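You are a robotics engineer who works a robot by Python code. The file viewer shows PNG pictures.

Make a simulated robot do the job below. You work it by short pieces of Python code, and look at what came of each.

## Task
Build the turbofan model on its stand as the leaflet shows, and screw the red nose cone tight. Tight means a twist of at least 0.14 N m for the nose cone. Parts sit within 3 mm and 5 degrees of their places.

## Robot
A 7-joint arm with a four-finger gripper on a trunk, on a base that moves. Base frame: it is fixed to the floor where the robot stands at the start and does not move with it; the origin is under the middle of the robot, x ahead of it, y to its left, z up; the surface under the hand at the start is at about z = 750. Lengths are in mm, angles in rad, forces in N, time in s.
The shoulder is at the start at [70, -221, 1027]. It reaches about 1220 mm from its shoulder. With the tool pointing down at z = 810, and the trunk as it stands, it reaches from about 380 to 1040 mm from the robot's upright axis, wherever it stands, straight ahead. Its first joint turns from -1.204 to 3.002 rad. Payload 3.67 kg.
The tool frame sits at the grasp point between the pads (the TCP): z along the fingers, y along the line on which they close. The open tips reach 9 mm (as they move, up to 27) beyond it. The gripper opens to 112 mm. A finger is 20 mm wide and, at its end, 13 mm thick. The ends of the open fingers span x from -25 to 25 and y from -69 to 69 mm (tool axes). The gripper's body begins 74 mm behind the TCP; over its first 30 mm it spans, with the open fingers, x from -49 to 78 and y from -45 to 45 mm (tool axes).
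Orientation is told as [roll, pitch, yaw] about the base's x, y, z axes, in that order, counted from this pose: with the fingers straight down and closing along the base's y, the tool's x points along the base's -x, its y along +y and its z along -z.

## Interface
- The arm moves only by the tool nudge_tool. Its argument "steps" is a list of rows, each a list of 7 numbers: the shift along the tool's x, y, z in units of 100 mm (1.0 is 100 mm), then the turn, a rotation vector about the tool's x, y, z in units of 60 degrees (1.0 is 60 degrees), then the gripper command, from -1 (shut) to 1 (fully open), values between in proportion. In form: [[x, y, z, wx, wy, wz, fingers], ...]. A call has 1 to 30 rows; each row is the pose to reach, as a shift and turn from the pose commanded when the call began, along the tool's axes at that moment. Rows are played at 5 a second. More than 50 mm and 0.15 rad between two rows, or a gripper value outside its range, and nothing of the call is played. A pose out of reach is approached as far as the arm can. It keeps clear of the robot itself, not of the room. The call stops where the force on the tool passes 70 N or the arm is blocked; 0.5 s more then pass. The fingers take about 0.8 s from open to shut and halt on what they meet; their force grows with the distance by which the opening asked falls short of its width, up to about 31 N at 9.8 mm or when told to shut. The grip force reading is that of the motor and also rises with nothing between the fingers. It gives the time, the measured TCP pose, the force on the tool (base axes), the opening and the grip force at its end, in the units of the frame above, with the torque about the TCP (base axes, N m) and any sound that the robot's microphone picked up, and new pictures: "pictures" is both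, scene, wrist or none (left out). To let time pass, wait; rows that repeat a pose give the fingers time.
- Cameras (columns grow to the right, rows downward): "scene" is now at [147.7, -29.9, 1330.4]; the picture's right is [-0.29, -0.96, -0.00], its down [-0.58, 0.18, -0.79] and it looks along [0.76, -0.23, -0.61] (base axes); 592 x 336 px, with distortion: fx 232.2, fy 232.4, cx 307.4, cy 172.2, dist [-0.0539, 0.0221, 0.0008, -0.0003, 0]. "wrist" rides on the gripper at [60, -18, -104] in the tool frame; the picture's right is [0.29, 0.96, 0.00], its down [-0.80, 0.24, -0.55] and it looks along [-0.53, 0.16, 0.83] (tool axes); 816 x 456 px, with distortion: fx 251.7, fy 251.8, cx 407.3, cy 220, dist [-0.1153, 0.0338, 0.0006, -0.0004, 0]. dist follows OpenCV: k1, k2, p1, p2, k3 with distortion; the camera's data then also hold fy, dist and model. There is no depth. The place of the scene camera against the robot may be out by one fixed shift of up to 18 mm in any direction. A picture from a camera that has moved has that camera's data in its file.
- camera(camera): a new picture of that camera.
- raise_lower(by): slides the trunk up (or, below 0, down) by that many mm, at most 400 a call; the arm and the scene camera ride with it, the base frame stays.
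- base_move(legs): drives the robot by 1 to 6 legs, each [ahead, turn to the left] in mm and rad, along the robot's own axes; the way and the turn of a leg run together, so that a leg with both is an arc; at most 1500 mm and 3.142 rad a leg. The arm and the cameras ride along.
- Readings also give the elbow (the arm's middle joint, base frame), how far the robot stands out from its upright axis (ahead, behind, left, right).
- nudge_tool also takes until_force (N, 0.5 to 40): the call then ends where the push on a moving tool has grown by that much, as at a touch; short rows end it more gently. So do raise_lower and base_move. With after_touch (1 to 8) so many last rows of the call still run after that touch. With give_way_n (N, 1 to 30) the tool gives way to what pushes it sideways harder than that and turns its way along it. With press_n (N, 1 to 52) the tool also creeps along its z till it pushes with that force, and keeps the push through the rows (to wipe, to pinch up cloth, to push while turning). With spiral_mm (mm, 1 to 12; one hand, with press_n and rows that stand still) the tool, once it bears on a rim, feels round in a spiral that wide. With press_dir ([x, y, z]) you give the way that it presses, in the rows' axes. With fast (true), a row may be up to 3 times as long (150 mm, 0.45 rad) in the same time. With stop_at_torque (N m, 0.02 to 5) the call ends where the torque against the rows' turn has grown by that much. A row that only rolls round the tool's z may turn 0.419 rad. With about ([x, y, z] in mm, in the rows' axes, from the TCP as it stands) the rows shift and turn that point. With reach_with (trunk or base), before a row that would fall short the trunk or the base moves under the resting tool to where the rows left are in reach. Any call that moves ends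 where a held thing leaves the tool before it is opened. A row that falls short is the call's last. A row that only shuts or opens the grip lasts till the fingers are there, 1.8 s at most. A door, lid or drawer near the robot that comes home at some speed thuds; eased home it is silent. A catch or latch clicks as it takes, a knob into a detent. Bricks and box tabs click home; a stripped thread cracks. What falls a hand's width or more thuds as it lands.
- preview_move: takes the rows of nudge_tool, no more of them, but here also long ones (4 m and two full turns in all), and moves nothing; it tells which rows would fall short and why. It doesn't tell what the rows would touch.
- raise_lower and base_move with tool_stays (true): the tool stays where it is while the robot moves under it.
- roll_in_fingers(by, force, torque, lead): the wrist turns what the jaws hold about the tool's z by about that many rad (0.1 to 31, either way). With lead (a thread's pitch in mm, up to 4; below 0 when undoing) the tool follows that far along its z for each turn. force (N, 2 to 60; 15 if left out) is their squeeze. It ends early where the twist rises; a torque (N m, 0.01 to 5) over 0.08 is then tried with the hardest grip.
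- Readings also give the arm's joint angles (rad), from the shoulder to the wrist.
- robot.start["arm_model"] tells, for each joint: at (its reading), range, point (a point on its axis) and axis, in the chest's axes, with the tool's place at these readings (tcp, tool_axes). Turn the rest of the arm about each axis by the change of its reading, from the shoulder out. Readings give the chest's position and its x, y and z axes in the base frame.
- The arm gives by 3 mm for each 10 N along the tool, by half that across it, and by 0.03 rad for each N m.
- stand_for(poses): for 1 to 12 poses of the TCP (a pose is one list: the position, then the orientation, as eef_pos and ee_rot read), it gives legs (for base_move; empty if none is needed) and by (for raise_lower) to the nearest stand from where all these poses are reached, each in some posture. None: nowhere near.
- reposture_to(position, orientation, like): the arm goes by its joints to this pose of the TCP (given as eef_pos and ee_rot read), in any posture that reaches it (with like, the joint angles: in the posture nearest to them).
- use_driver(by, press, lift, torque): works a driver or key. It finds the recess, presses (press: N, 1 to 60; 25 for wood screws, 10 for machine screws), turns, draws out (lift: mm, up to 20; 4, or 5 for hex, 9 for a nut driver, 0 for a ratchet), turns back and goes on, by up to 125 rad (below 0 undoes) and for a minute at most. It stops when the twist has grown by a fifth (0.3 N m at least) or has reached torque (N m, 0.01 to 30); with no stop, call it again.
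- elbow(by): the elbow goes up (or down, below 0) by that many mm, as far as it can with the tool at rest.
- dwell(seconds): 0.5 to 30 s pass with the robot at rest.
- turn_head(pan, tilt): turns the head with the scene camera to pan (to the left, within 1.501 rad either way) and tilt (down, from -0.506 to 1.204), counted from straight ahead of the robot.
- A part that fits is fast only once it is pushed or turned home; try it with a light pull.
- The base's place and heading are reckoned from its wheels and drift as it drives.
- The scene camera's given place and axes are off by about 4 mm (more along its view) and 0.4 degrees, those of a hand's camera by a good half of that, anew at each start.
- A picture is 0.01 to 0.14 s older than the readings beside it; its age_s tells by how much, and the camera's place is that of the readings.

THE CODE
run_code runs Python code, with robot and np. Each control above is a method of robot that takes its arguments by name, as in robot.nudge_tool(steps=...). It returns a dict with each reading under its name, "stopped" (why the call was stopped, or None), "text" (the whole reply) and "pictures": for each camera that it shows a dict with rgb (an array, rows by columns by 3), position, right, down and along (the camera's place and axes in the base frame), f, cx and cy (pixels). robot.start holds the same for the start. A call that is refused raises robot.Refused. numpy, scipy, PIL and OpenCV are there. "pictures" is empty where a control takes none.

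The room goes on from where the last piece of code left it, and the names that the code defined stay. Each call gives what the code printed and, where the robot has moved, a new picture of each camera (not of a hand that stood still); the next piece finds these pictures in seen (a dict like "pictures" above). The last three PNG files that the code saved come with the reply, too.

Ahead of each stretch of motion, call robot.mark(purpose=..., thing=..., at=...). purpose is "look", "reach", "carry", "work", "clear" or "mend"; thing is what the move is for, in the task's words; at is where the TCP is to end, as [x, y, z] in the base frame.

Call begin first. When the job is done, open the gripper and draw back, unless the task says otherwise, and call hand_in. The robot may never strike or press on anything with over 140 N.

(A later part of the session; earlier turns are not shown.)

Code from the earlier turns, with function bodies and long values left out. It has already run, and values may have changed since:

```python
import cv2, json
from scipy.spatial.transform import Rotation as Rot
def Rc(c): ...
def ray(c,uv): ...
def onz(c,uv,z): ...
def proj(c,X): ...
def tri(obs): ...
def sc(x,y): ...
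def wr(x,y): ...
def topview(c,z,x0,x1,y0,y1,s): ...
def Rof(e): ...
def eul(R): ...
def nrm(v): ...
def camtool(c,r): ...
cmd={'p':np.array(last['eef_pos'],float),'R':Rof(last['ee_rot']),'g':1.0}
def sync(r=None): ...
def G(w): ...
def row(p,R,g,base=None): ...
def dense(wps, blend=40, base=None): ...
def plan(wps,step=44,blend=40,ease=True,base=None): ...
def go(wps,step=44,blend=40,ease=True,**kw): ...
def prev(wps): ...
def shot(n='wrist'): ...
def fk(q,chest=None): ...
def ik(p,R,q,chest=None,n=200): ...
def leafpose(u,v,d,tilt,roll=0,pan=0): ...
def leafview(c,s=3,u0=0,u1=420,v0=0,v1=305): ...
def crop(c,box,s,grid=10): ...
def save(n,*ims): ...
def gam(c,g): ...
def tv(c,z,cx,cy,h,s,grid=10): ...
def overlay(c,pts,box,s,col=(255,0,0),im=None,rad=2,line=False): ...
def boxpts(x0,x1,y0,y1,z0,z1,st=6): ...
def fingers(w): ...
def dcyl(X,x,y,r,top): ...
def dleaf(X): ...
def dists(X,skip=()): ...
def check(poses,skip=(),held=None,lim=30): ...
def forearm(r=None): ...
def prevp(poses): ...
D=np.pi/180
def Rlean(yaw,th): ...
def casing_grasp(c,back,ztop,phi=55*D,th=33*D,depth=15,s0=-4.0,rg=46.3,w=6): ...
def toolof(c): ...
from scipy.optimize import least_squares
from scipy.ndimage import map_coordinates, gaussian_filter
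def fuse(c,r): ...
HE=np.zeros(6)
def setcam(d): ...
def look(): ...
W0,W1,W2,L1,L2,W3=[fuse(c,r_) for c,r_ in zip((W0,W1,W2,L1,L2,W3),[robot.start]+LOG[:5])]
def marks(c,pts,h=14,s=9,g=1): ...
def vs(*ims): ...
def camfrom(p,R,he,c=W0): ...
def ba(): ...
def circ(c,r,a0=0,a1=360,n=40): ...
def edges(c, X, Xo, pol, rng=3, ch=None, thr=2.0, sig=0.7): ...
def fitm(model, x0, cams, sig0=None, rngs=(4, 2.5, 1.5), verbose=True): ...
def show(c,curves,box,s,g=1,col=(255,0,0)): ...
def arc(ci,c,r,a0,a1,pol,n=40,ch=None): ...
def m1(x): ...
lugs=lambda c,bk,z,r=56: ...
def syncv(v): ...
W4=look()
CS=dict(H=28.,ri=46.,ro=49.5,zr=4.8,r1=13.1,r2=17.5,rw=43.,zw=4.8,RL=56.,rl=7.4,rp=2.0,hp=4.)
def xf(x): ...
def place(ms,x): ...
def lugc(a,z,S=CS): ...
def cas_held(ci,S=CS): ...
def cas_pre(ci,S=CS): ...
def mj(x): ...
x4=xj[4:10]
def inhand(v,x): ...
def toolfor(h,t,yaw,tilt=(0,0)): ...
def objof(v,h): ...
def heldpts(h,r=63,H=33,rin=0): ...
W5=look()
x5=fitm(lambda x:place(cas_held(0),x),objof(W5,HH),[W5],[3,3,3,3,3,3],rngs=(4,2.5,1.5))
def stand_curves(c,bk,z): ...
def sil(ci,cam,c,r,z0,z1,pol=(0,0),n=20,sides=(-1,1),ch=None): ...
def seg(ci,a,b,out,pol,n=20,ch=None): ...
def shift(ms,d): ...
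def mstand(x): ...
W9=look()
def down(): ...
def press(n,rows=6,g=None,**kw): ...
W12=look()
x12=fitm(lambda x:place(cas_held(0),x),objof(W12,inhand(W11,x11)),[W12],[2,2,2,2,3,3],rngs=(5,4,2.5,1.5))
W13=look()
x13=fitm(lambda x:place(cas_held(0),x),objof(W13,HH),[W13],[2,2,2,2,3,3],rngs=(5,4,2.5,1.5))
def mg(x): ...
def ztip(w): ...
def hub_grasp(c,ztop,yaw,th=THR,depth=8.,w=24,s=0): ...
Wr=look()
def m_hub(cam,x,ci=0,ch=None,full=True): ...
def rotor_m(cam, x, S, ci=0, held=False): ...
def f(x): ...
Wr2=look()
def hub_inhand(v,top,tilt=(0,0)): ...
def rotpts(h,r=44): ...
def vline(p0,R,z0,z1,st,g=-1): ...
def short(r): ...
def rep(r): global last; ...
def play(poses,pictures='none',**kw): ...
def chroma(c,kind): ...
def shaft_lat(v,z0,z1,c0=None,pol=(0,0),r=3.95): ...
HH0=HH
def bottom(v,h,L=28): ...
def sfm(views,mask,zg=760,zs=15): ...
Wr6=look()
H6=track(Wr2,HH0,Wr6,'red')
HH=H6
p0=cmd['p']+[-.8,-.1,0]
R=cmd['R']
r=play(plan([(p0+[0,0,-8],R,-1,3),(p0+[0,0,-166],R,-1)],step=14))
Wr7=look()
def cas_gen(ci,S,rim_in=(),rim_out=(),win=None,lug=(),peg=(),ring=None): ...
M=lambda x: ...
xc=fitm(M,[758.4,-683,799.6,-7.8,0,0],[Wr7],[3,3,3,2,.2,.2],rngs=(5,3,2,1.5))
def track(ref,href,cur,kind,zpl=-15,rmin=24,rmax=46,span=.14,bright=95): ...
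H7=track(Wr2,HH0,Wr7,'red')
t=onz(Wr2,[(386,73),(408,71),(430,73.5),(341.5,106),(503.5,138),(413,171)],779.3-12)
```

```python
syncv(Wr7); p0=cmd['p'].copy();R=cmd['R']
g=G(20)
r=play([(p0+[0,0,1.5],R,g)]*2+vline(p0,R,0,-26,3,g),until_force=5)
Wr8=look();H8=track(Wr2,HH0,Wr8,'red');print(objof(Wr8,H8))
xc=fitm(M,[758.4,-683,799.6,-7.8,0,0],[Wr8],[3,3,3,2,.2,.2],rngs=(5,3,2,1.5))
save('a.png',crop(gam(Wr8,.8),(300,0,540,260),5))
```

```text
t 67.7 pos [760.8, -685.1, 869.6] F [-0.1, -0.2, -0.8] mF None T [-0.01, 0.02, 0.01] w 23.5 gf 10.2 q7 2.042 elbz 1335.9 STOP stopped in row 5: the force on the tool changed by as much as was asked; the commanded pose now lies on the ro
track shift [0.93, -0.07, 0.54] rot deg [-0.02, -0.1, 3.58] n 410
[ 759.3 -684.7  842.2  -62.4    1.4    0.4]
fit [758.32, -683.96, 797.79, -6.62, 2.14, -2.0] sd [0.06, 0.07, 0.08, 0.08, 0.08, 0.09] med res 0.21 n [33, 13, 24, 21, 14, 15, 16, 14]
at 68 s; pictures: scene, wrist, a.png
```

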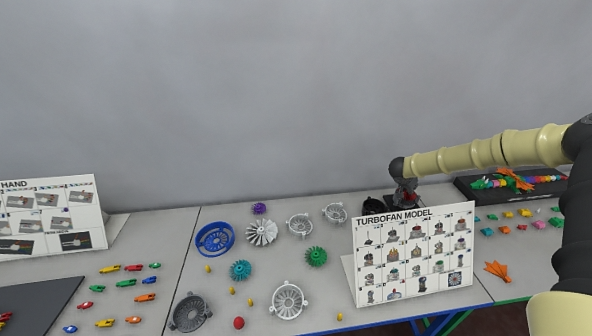

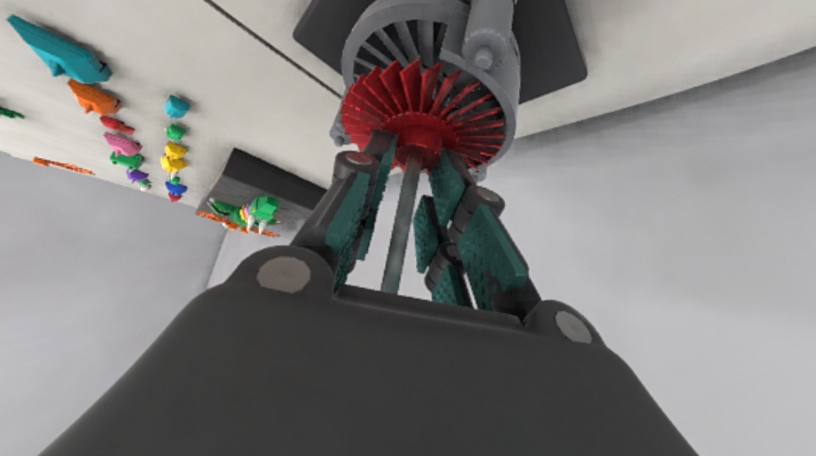

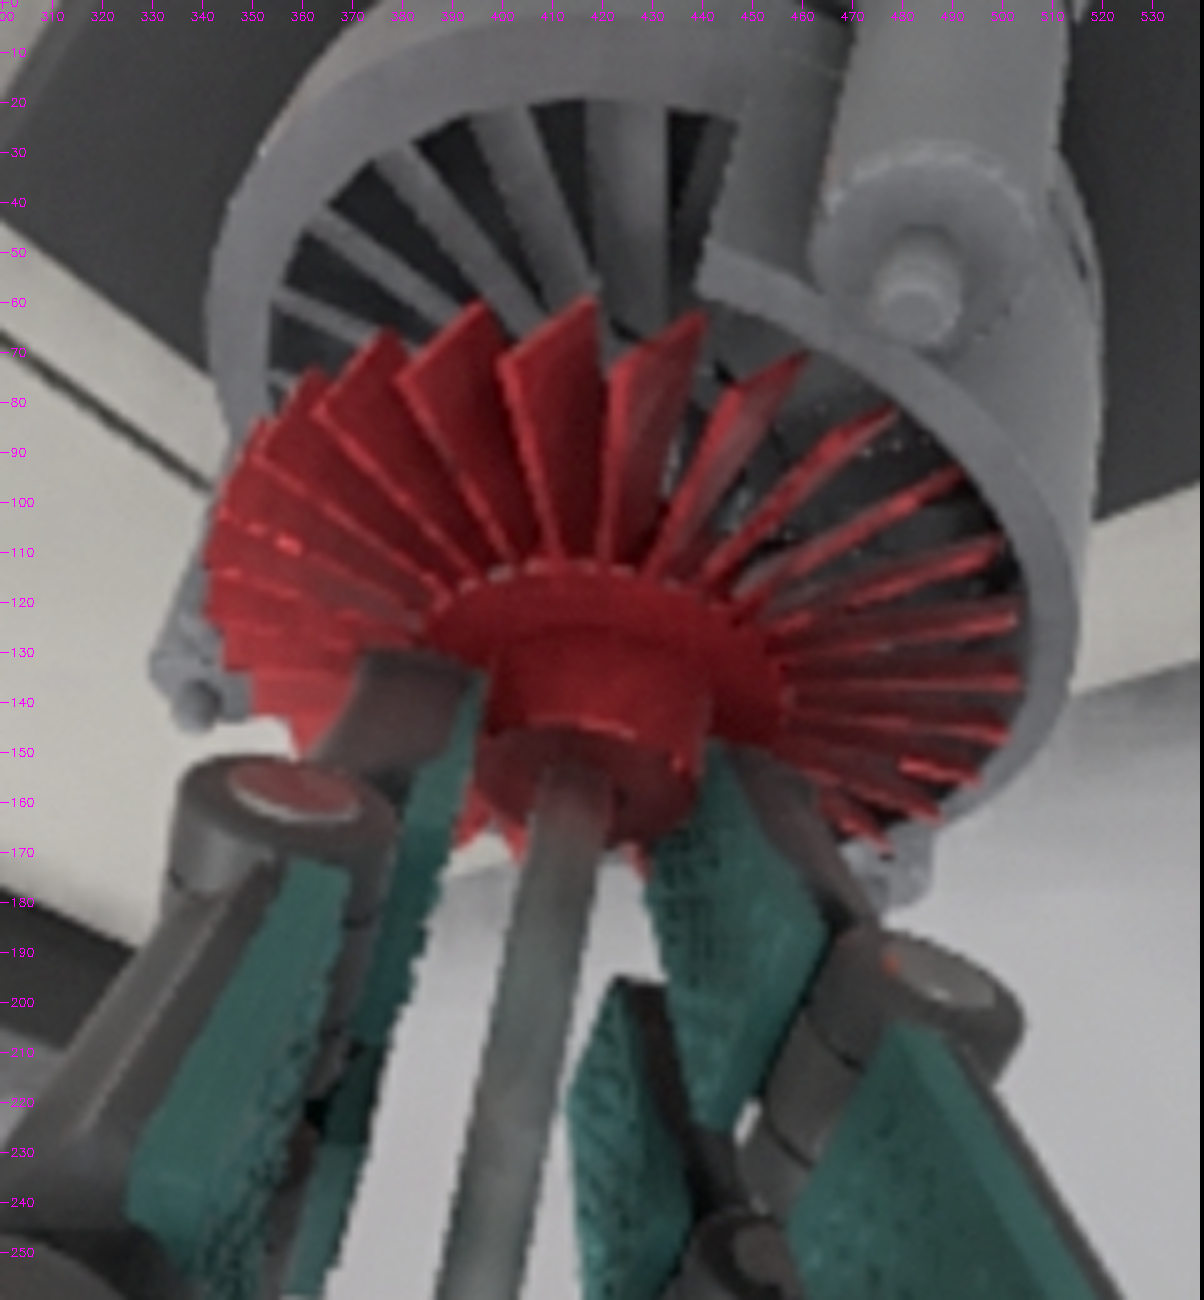

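```python
xc8=fitm(M,xc,[Wr8],[3,3,3,2,5,5],rngs=(4,3,2,1.5))
xc7=fitm(M,[757.7,-682.4,800.3,-7,0,0],[Wr7],[3,3,3,2,5,5],rngs=(3,2,1.5))
for x in(xc7,xc8):
    R,t=xf(x);print([ (R@lugc(a,0)+t).round(1).tolist() for a in(-110,0,110)])
S4=shot('scene')
save('a.png',show(Wr8,[m[1] for m in M(xc8)],(280,0,600,200),5,.7))
save('b.png',crop(gam(S4,.7),(380,165,435,215),14))
```

```text
fit [758.31, -683.97, 797.79, -6.59, 2.15, -1.99] sd [0.06, 0.07, 0.08, 0.08, 0.08, 0.09] med res 0.2 n [33, 13, 24, 21, 14, 14, 16, 13]
fit [757.67, -682.39, 800.32, -6.87, -0.2, 0.25] sd [0.05, 0.07, 0.07, 0.07, 0.07, 0.09] med res 0.22 n [33, 13, 24, 14, 13, 16, 16, 14]
[[732.5, -732.0, 800.6], [812.9, -689.0, 800.1], [745.0, -628.2, 800.2]]
[[733.5, -733.7, 795.1], [813.6, -690.4, 799.5], [745.4, -629.9, 799.4]]
at 68 s; pictures: a.png, b.png
```

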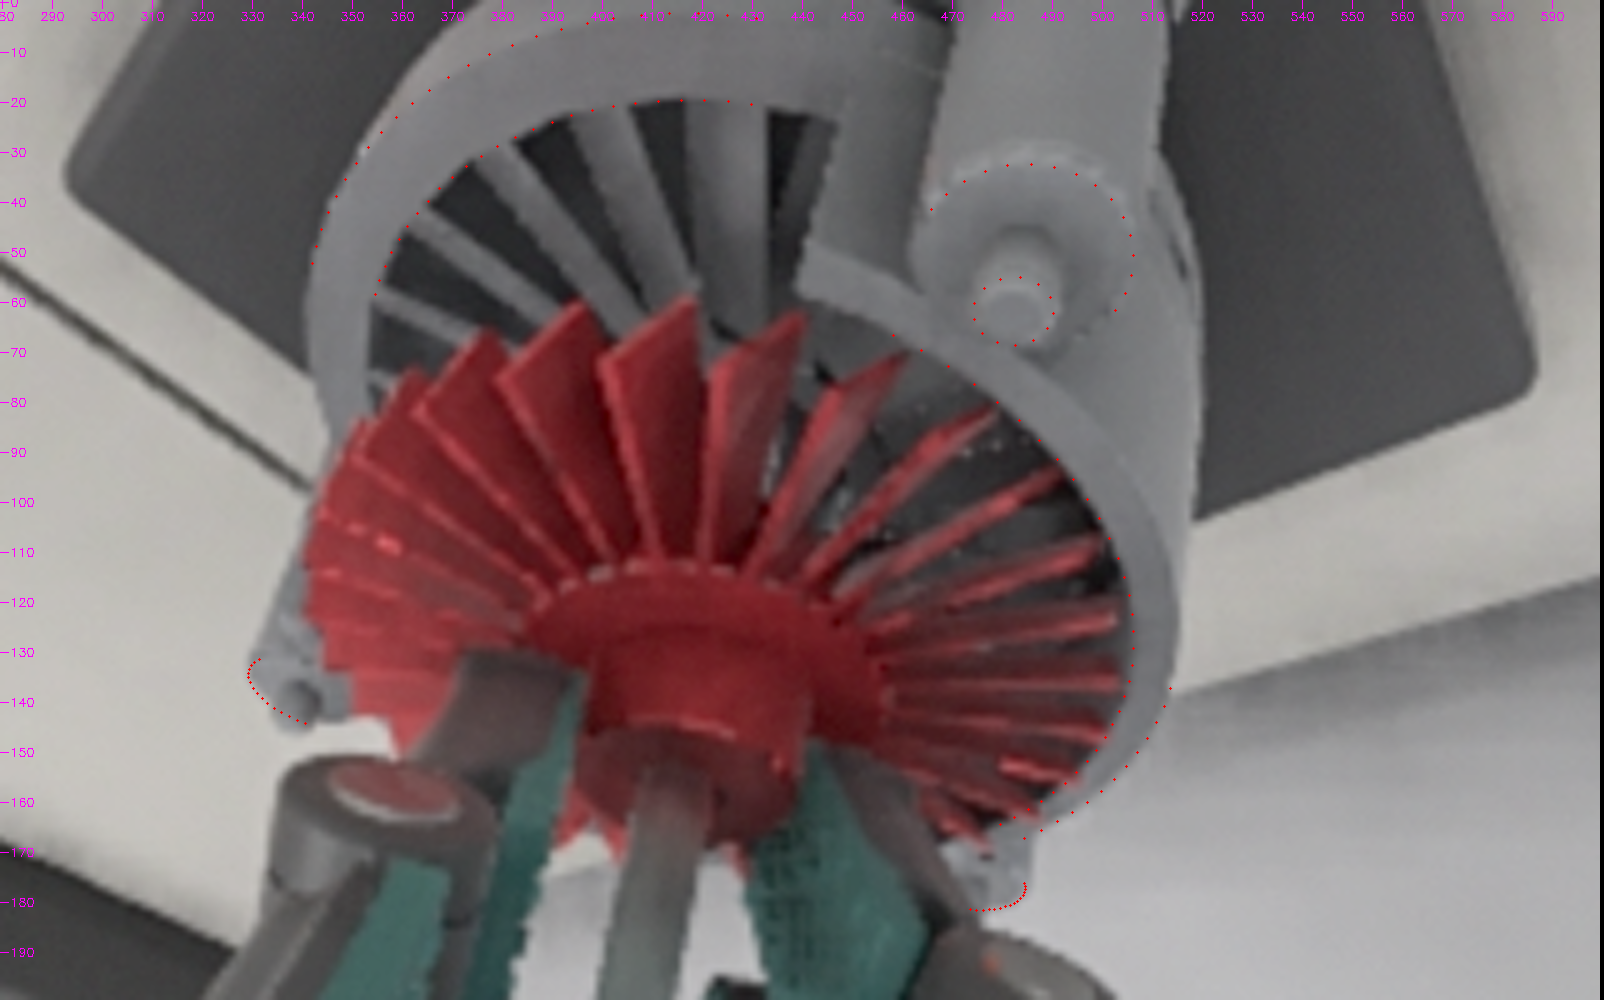

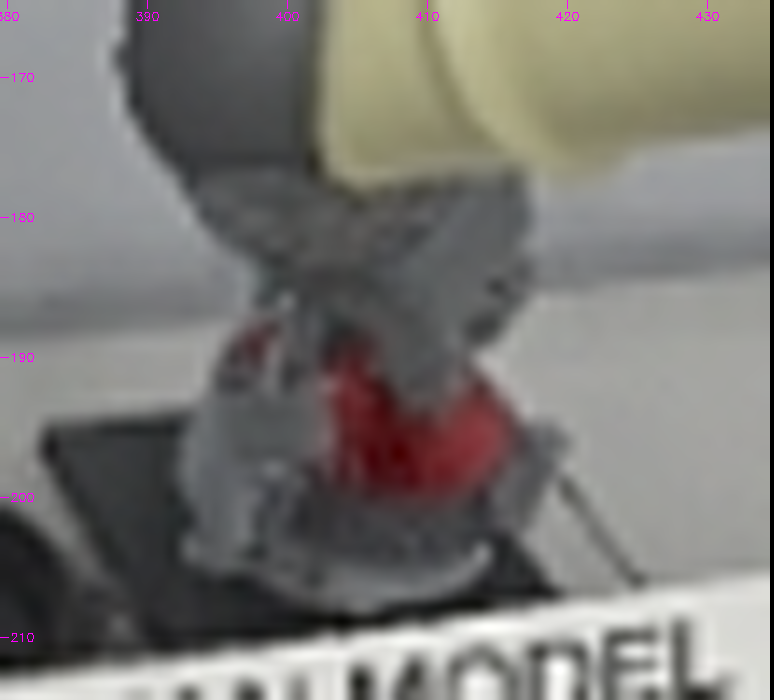

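```python
def warp_to(src,dst,z):
    H_,W_=dst['rgb'].shape[:2]; uu,vv=np.meshgrid(np.arange(W_),np.arange(H_)); d=ray(dst,np.c_[uu.ravel(),vv.ravel()]); t=np.clip((z-dst['position'][2])/np.minimum(d[:,2],-.02),0,5000)
    m=proj(src,dst['position']+d*t[:,None]).astype(np.float32); return cv2.remap(src['rgb'],m[:,0].reshape(H_,W_),m[:,1].reshape(H_,W_),cv2.INTER_CUBIC)
def anag(a,b): 
    ga=(255*(a.mean(2)/255)**.7);gb=(255*(b.mean(2)/255)**.7); return np.dstack([ga,gb,gb]).astype(np.uint8)
im=anag(warp_to(Wr7,Wr8,765),Wr8['rgb'])
save('a.png',cv2.resize(im[:240,100:700],None,fx=3,fy=3,interpolation=cv2.INTER_CUBIC))
im=anag(warp_to(Wr7,Wr8,828),Wr8['rgb'])
save('b.png',cv2.resize(im[:200,300:560],None,fx=6,fy=6,interpolation=cv2.INTER_CUBIC))
save('c.png',crop(gam(Wr7,.7),(440,0,540,130),8),crop(gam(Wr8,.7),(440,0,540,130),8))
print(Wr7['tp'],eul(Wr7['tR'])*1000,Wr8['tp'],eul(Wr8['tR'])*1000)
```

```text
[ 759.5 -684.5  873.8] [    7.3  -706.5 -1155.8] [ 759.8 -684.9  870.1] [    7.6  -706.8 -1155.9]
at 68 s; pictures: a.png, b.png, c.png
```

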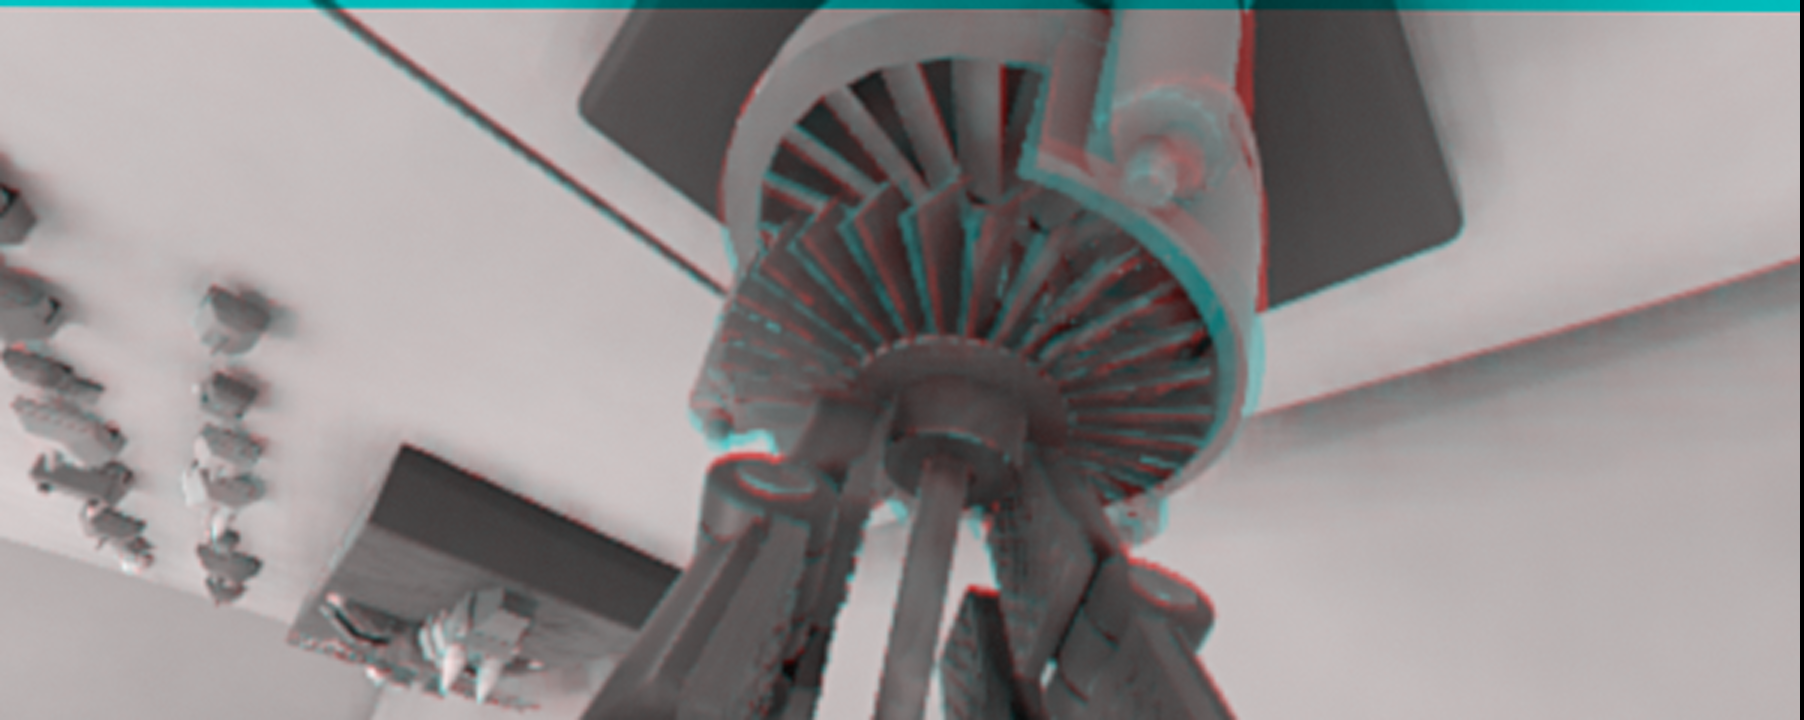

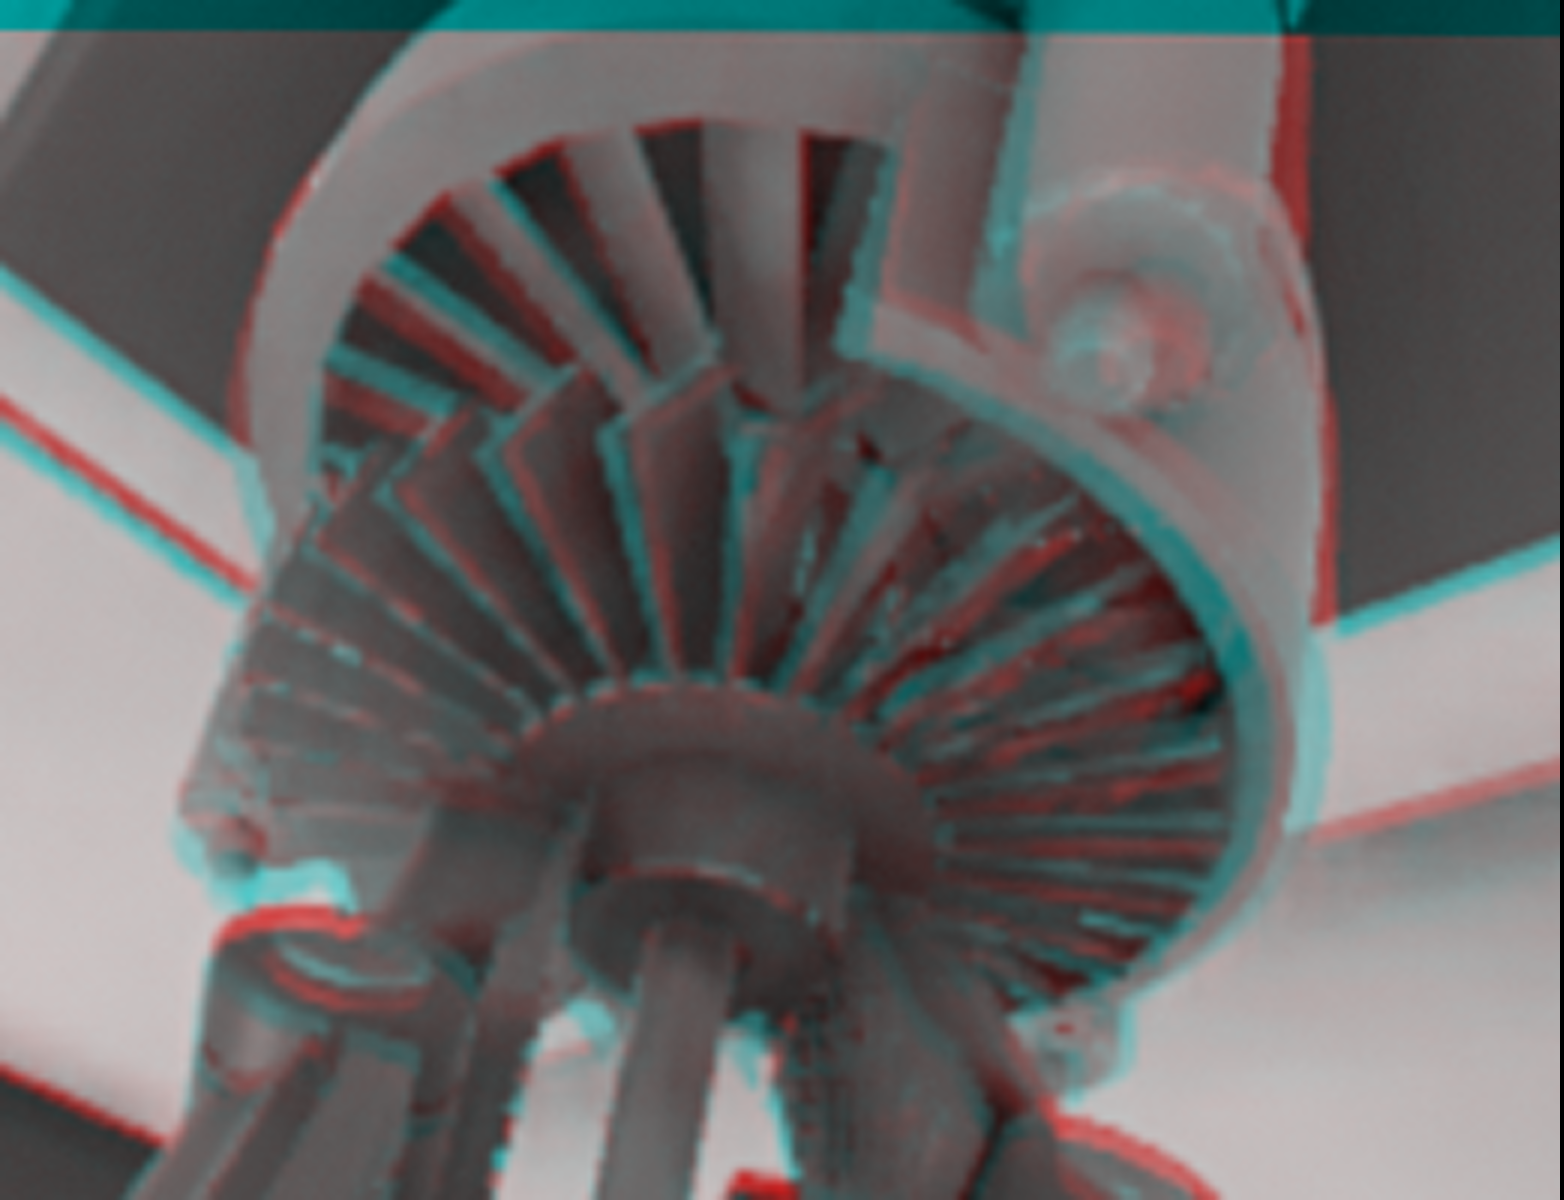

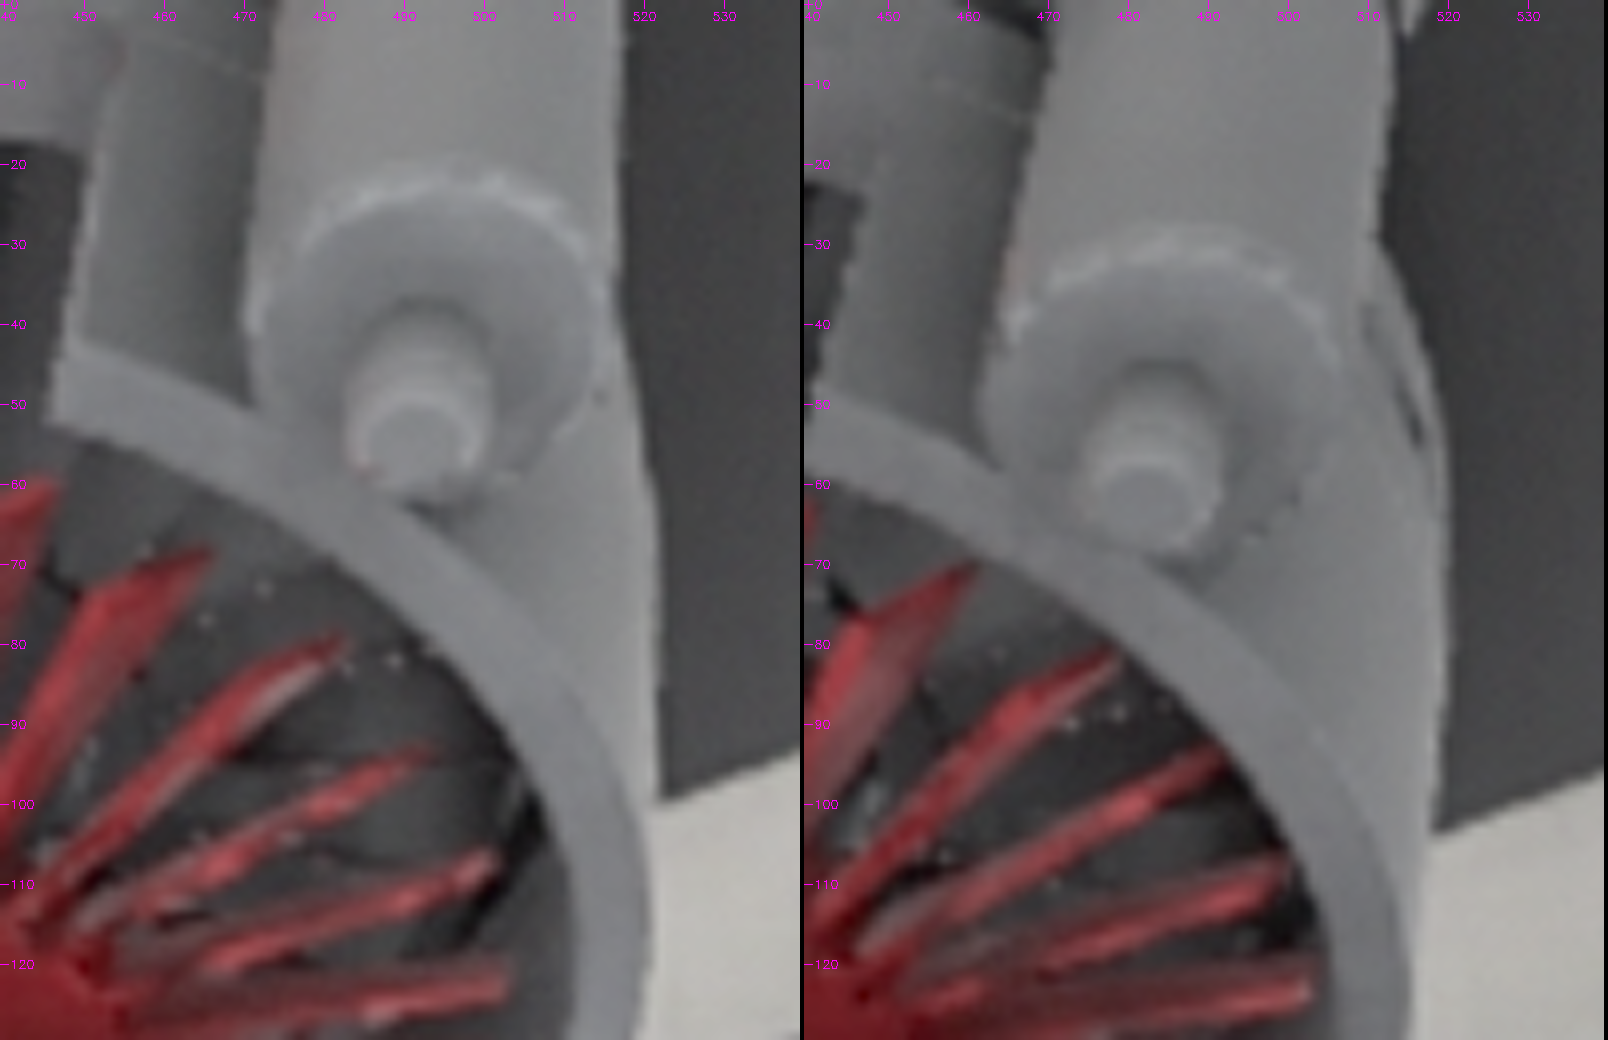

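```python
def mst(x,cam):
    cx,cy,z,bk,t=x[:5]; Rd=x[5]; rl=x[6]; P6=[cx,cy,0,bk,0,0]
    o=[arc(0,(0,0,z),Rd,125,170,1,20),arc(0,(0,0,z-t),Rd,123,145,-1,12),arc(0,lugc(110,z),rl,85,195,1,16),arc(0,lugc(110,z-t),rl,70,200,-1,16),arc(0,(0,0,z),Rd,-92,-58,1,30)]
    return place(o,P6)+sil(0,cam,(cx,cy),3.95,855,885,(1,1))
for z0 in (795,797,799.5):
    d=(799.5-z0)*.75
    x=fitm(lambda x:mst(x,W12),[758.9+d*.55,-682.9-d*.83,z0,-7.8,4.5,49.9,8],[W12],[4,4,5,1,2,.05,.3],rngs=(2.5,2,1.5))
save('a.png',show(W12,[m[1] for m in mst(x,W12)],(220,0,450,160),8,.7))
save('b.png',crop(gam(W13,.6),(290,70,380,140),9),crop(gam(W9,.6),(290,70,380,140),9))
print(x12)
```

```text
fit [762.04, -688.05, 790.58, -11.26, 6.82, 49.89, 8.13] sd [0.21, 0.32, 0.28, 0.18, 0.18, 0.05, 0.27] med res 0.25 n [0, 0, 13, 12, 23, 17, 17]
fit [760.3, -685.37, 799.08, -9.73, 6.34, 49.9, 8.88] sd [0.18, 0.26, 0.32, 0.13, 0.15, 0.05, 0.19] med res 0.13 n [0, 0, 15, 14, 11, 18, 17]
fit [759.98, -684.87, 799.34, -8.42, 13.05, 49.88, 8.73] sd [0.24, 0.37, 0.33, 0.19, 0.52, 0.05, 0.15] med res 0.11 n [0, 6, 5, 16, 10, 18, 17]
[ 758.9 -682.9  803.3   -7.9   -1.2    0.9]
at 68 s; pictures: a.png, b.png
```

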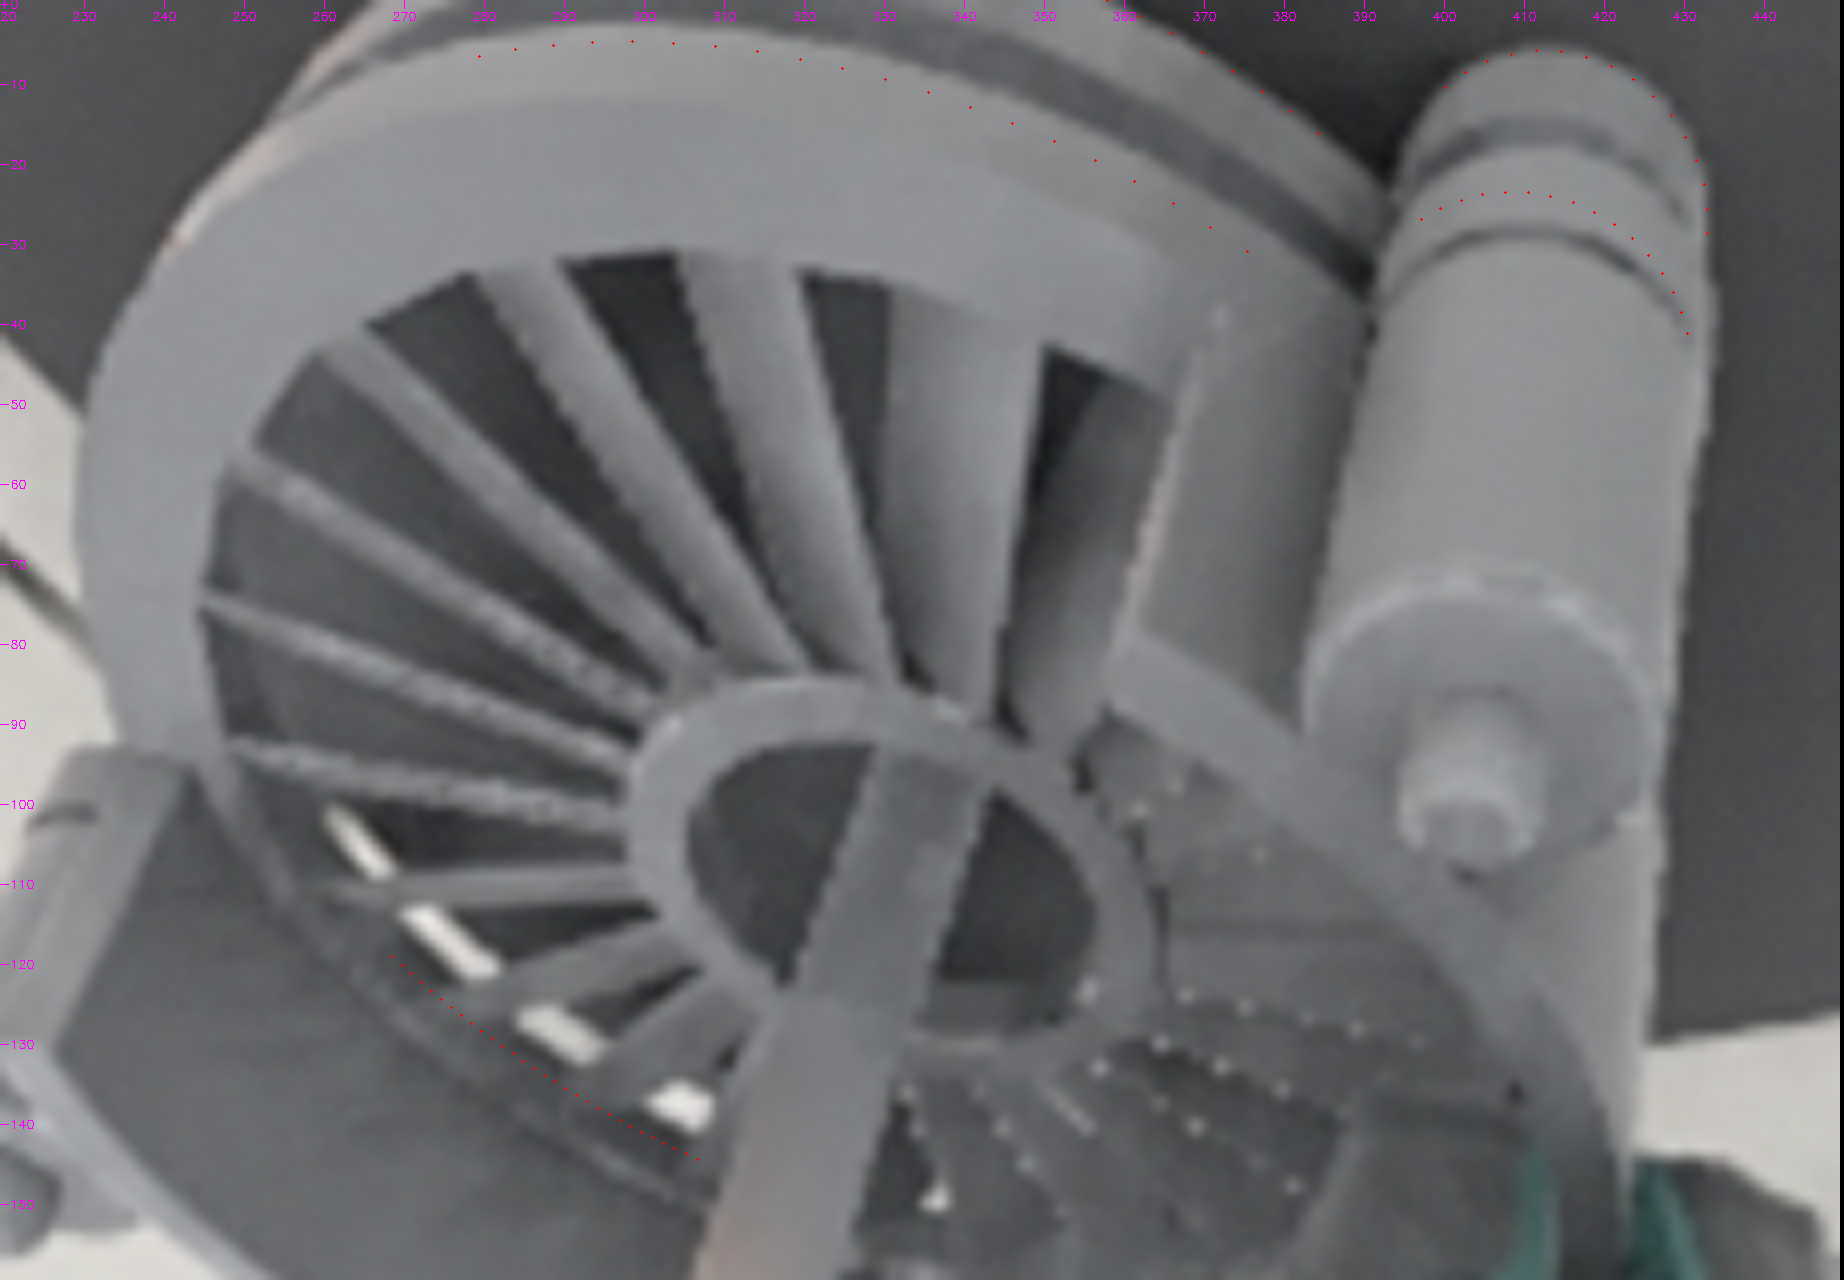

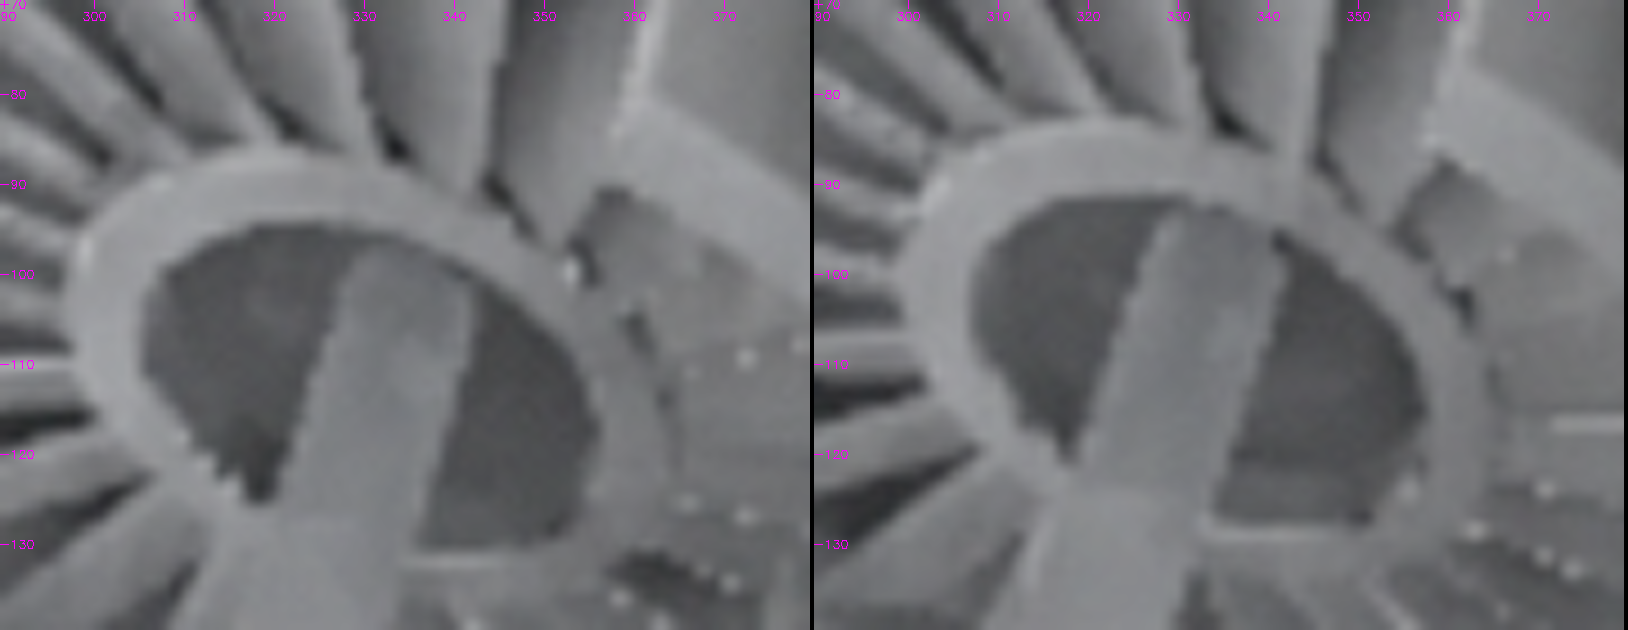

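```python
near=[(340,3.5),(360,12),(380,23.5),(388,29),(266,4.5),(258,10)]
far=[(264,102.5),(269,107.5),(275,113),(281,119.5),(288,125.5),(294,130),(303,135),(308,138)]
lg=[(396,25),(402,17),(412,13.8),(422,16.5),(430,24)]
for Rd in (49,49.9,51):
    def res(x):
        P_=onz(W12,near+far,x[2]); L_=onz(W12,lg,x[2]); lc=x[:2]+55.7*np.array([np.cos((x[3]+110)*D),np.sin((x[3]+110)*D)])
        return np.r_[np.hypot(*(P_[:,:2]-x[:2]).T)-Rd,np.hypot(*(L_[:,:2]-lc).T)-x[4]]
    s=least_squares(res,[758,-683,798,-8,8]);print(Rd,s.x,s.fun)
for z in (795,797,799.6): print(z,onz(W13,[(335.3,101.3)],z),x13[:3])
save('a.png',crop(gam(Wr8,.55),(325,0,480,110),10))
save('b.png',crop(gam(Wr7,.55),(325,0,480,110),10))
```

```text
49 [ 759.3 -682.1  796.    -6.8    7.6] [-0.2 -0.4 -0.2  0.1  0.7  0.7 -0.2 -0.7 -1.1 -0.3  0.2  0.6  0.3  0.7  0.1  0.  -0.1 -0.2  0.1]
49.9 [ 760.5 -683.4  794.3   -7.4    8.6] [-0.3 -0.5 -0.3 -0.1  0.7  0.8 -0.1 -0.6 -1.1 -0.3  0.2  0.6  0.2  0.7 -0.3  0.1  0.2  0.1 -0. ]
51 [ 761.9 -685.3  792.1   -8.5   10. ] [-0.4 -0.6 -0.4 -0.2  0.7  0.8 -0.1 -0.6 -1.1 -0.3  0.2  0.6  0.2  0.6 -0.7  0.2  0.5  0.3 -0.2]
795 [ 757.  -682.4  795. ] [ 757.3 -683.4  799.7]
797 [ 755.8 -680.7  797. ] [ 757.3 -683.4  799.7]
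799.6 [ 754.3 -678.4  799.6] [ 757.3 -683.4  799.7]
at 68 s; pictures: a.png, b.png
```

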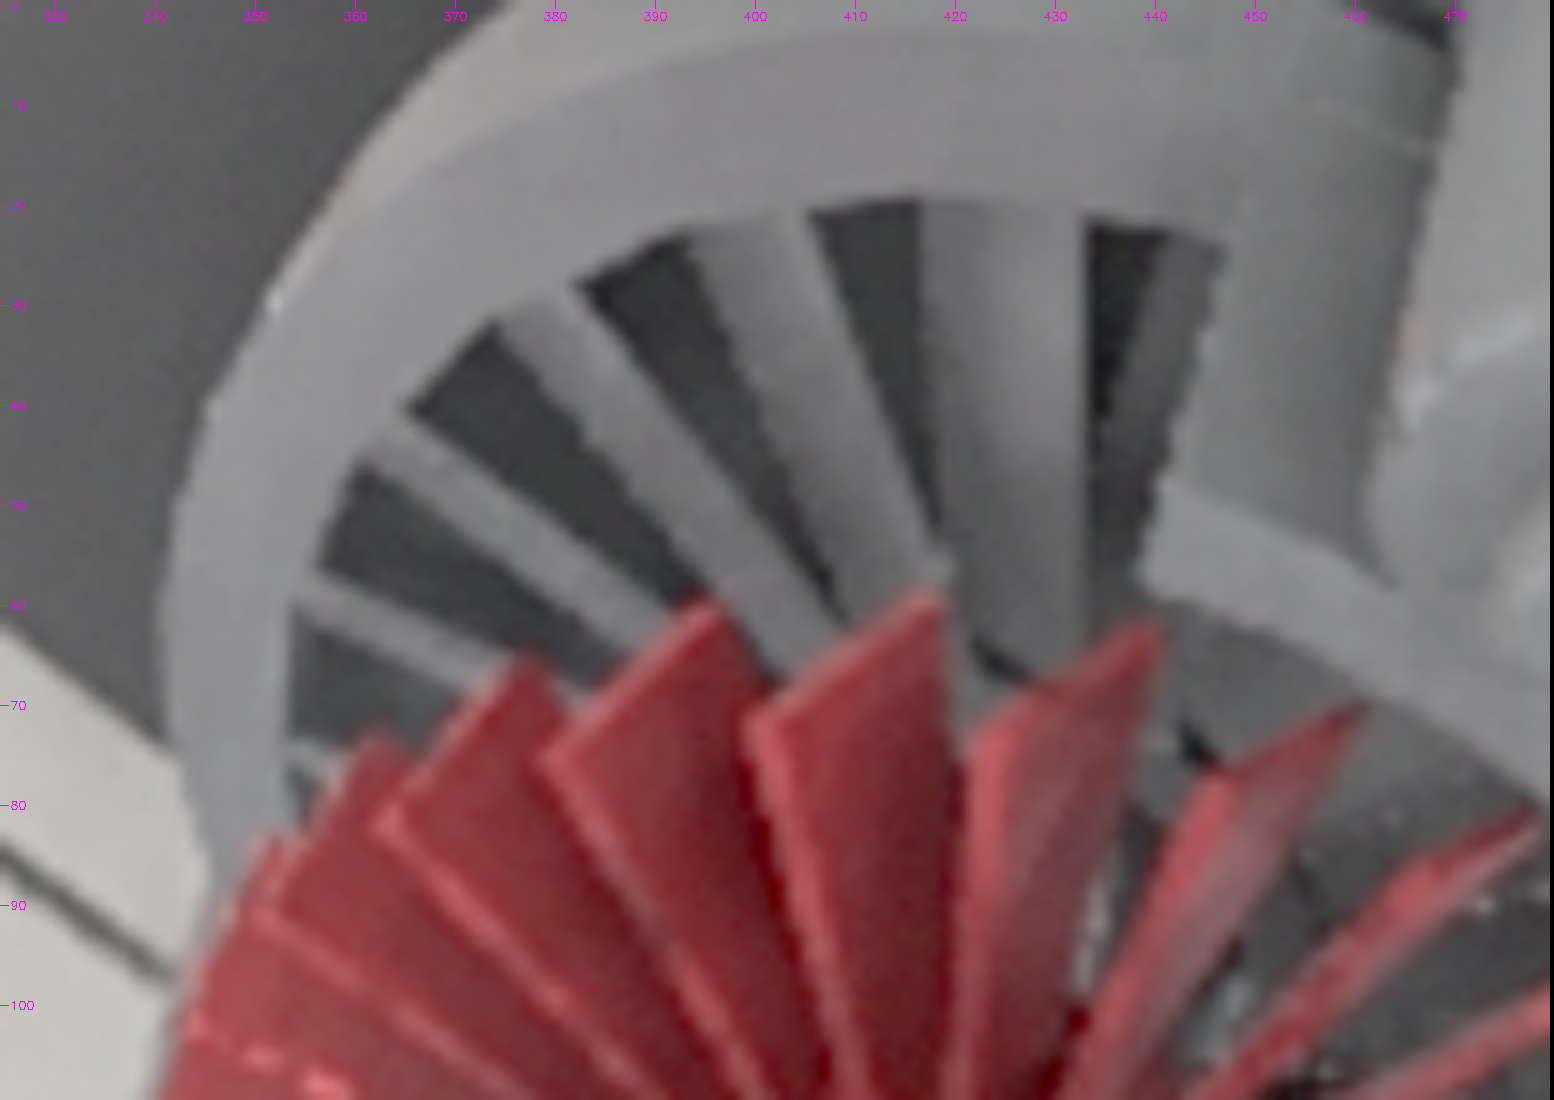

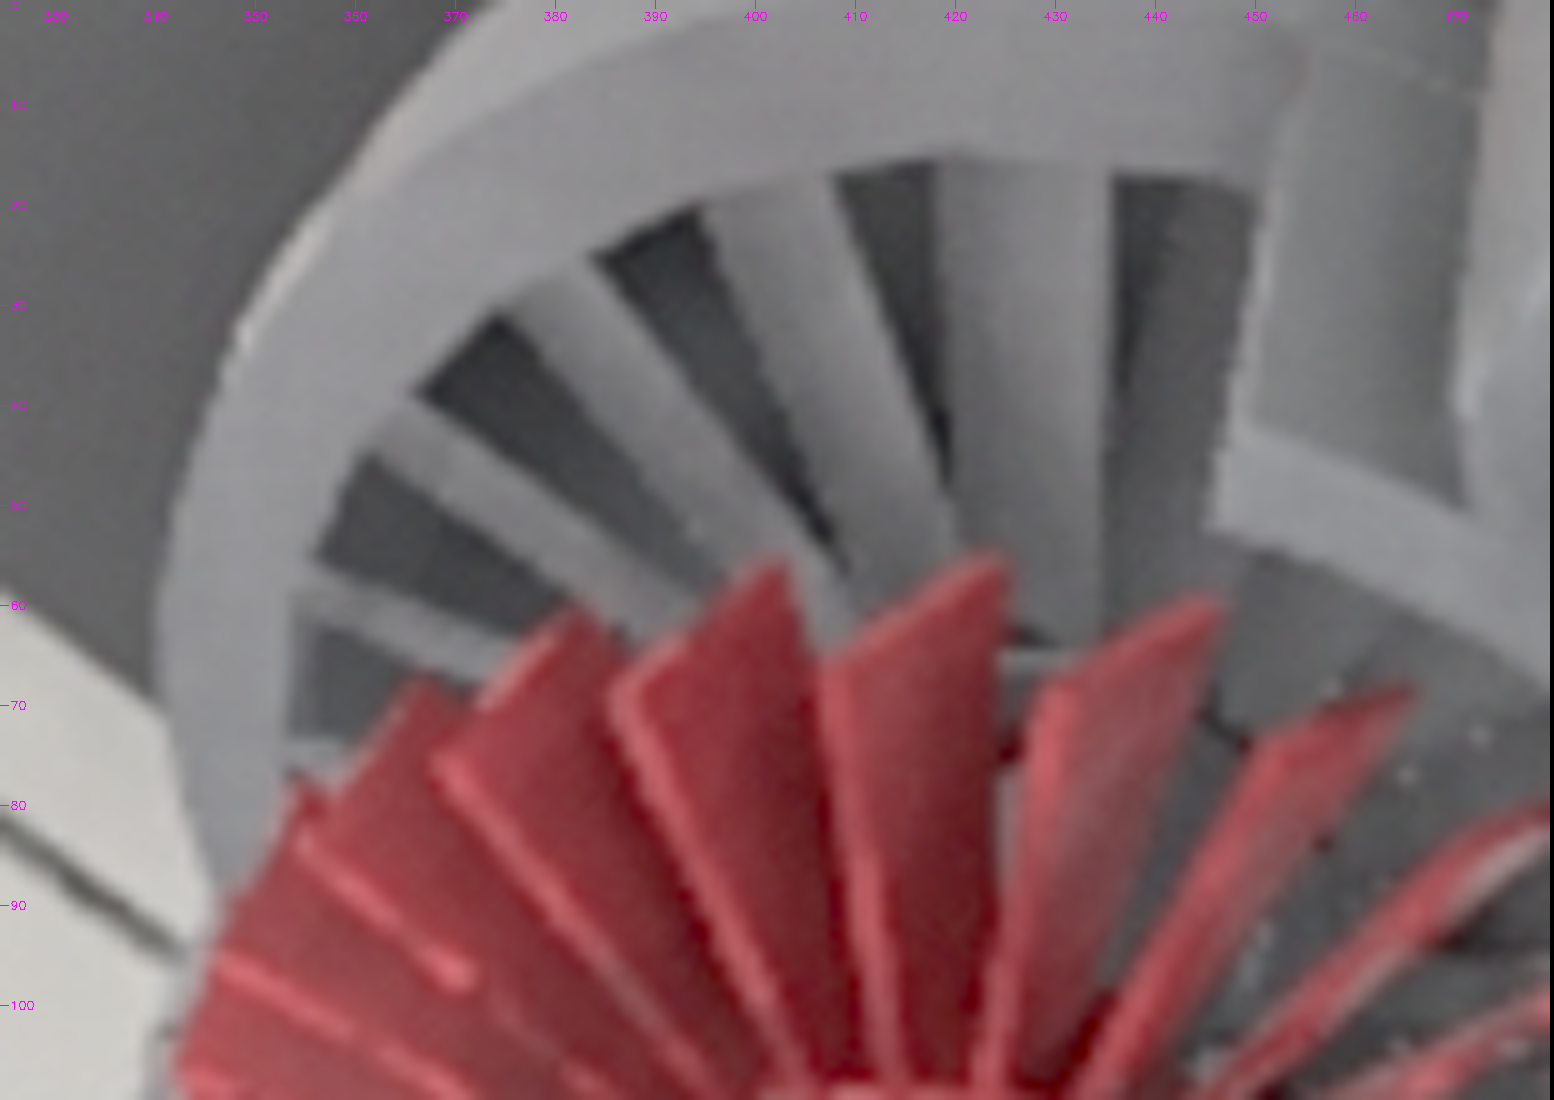

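```python
def botfit(v,x,pol,a=(125,172),al=(85,190)):
    f=lambda y:place([arc(0,(0,0,y[0]),CS['ro'],*a,pol,25),arc(0,lugc(110,y[1]),y[2],*al,pol,18)],x)
    y=fitm(f,[0,0,8],[v],[3,3,.5],rngs=(3,2,1.5)); return f(y)
m12=botfit(W12,x12,-1); m4=botfit(W4,x4,1,(125,150)); m5=botfit(W5,x5,1,(125,150))
print('foot',*tri([(W3,(211,119.5)),(W4,(180,165.3)),(Wr,(392,157.8)),(W1,(331,104))]))
cur=[circ((760.5,-683.4,794.3),49.9,0,360,120),circ(lugs((760.5,-683.4),-7.4,794.3,55.7)[2],8.4)]
save('a.png',show(W12,[m[1] for m in m12]+cur,(220,0,450,160),8,.7))
save('b.png',show(W4,[m[1] for m in m4],(220,0,450,110),8,.7))
```

```text
fit [-2.0, 0.0, 8.0] sd [0.06, 3.0, 0.5] med res 0.04 n [25, 0]
fit [-2.04, 4.05, 9.15] sd [0.06, 0.46, 0.22] med res 0.03 n [24, 16]
fit [-1.86, 3.95, 9.07] sd [0.07, 0.36, 0.17] med res 0.23 n [19, 18]
foot [ 600.2 -299.9  752.2] [array([-0.1, -0.3]), array([-0.2,  1.1]), array([ 0.5, -0.8]), array([-0.2, -0. ])]
at 68 s; pictures: a.png, b.png
```

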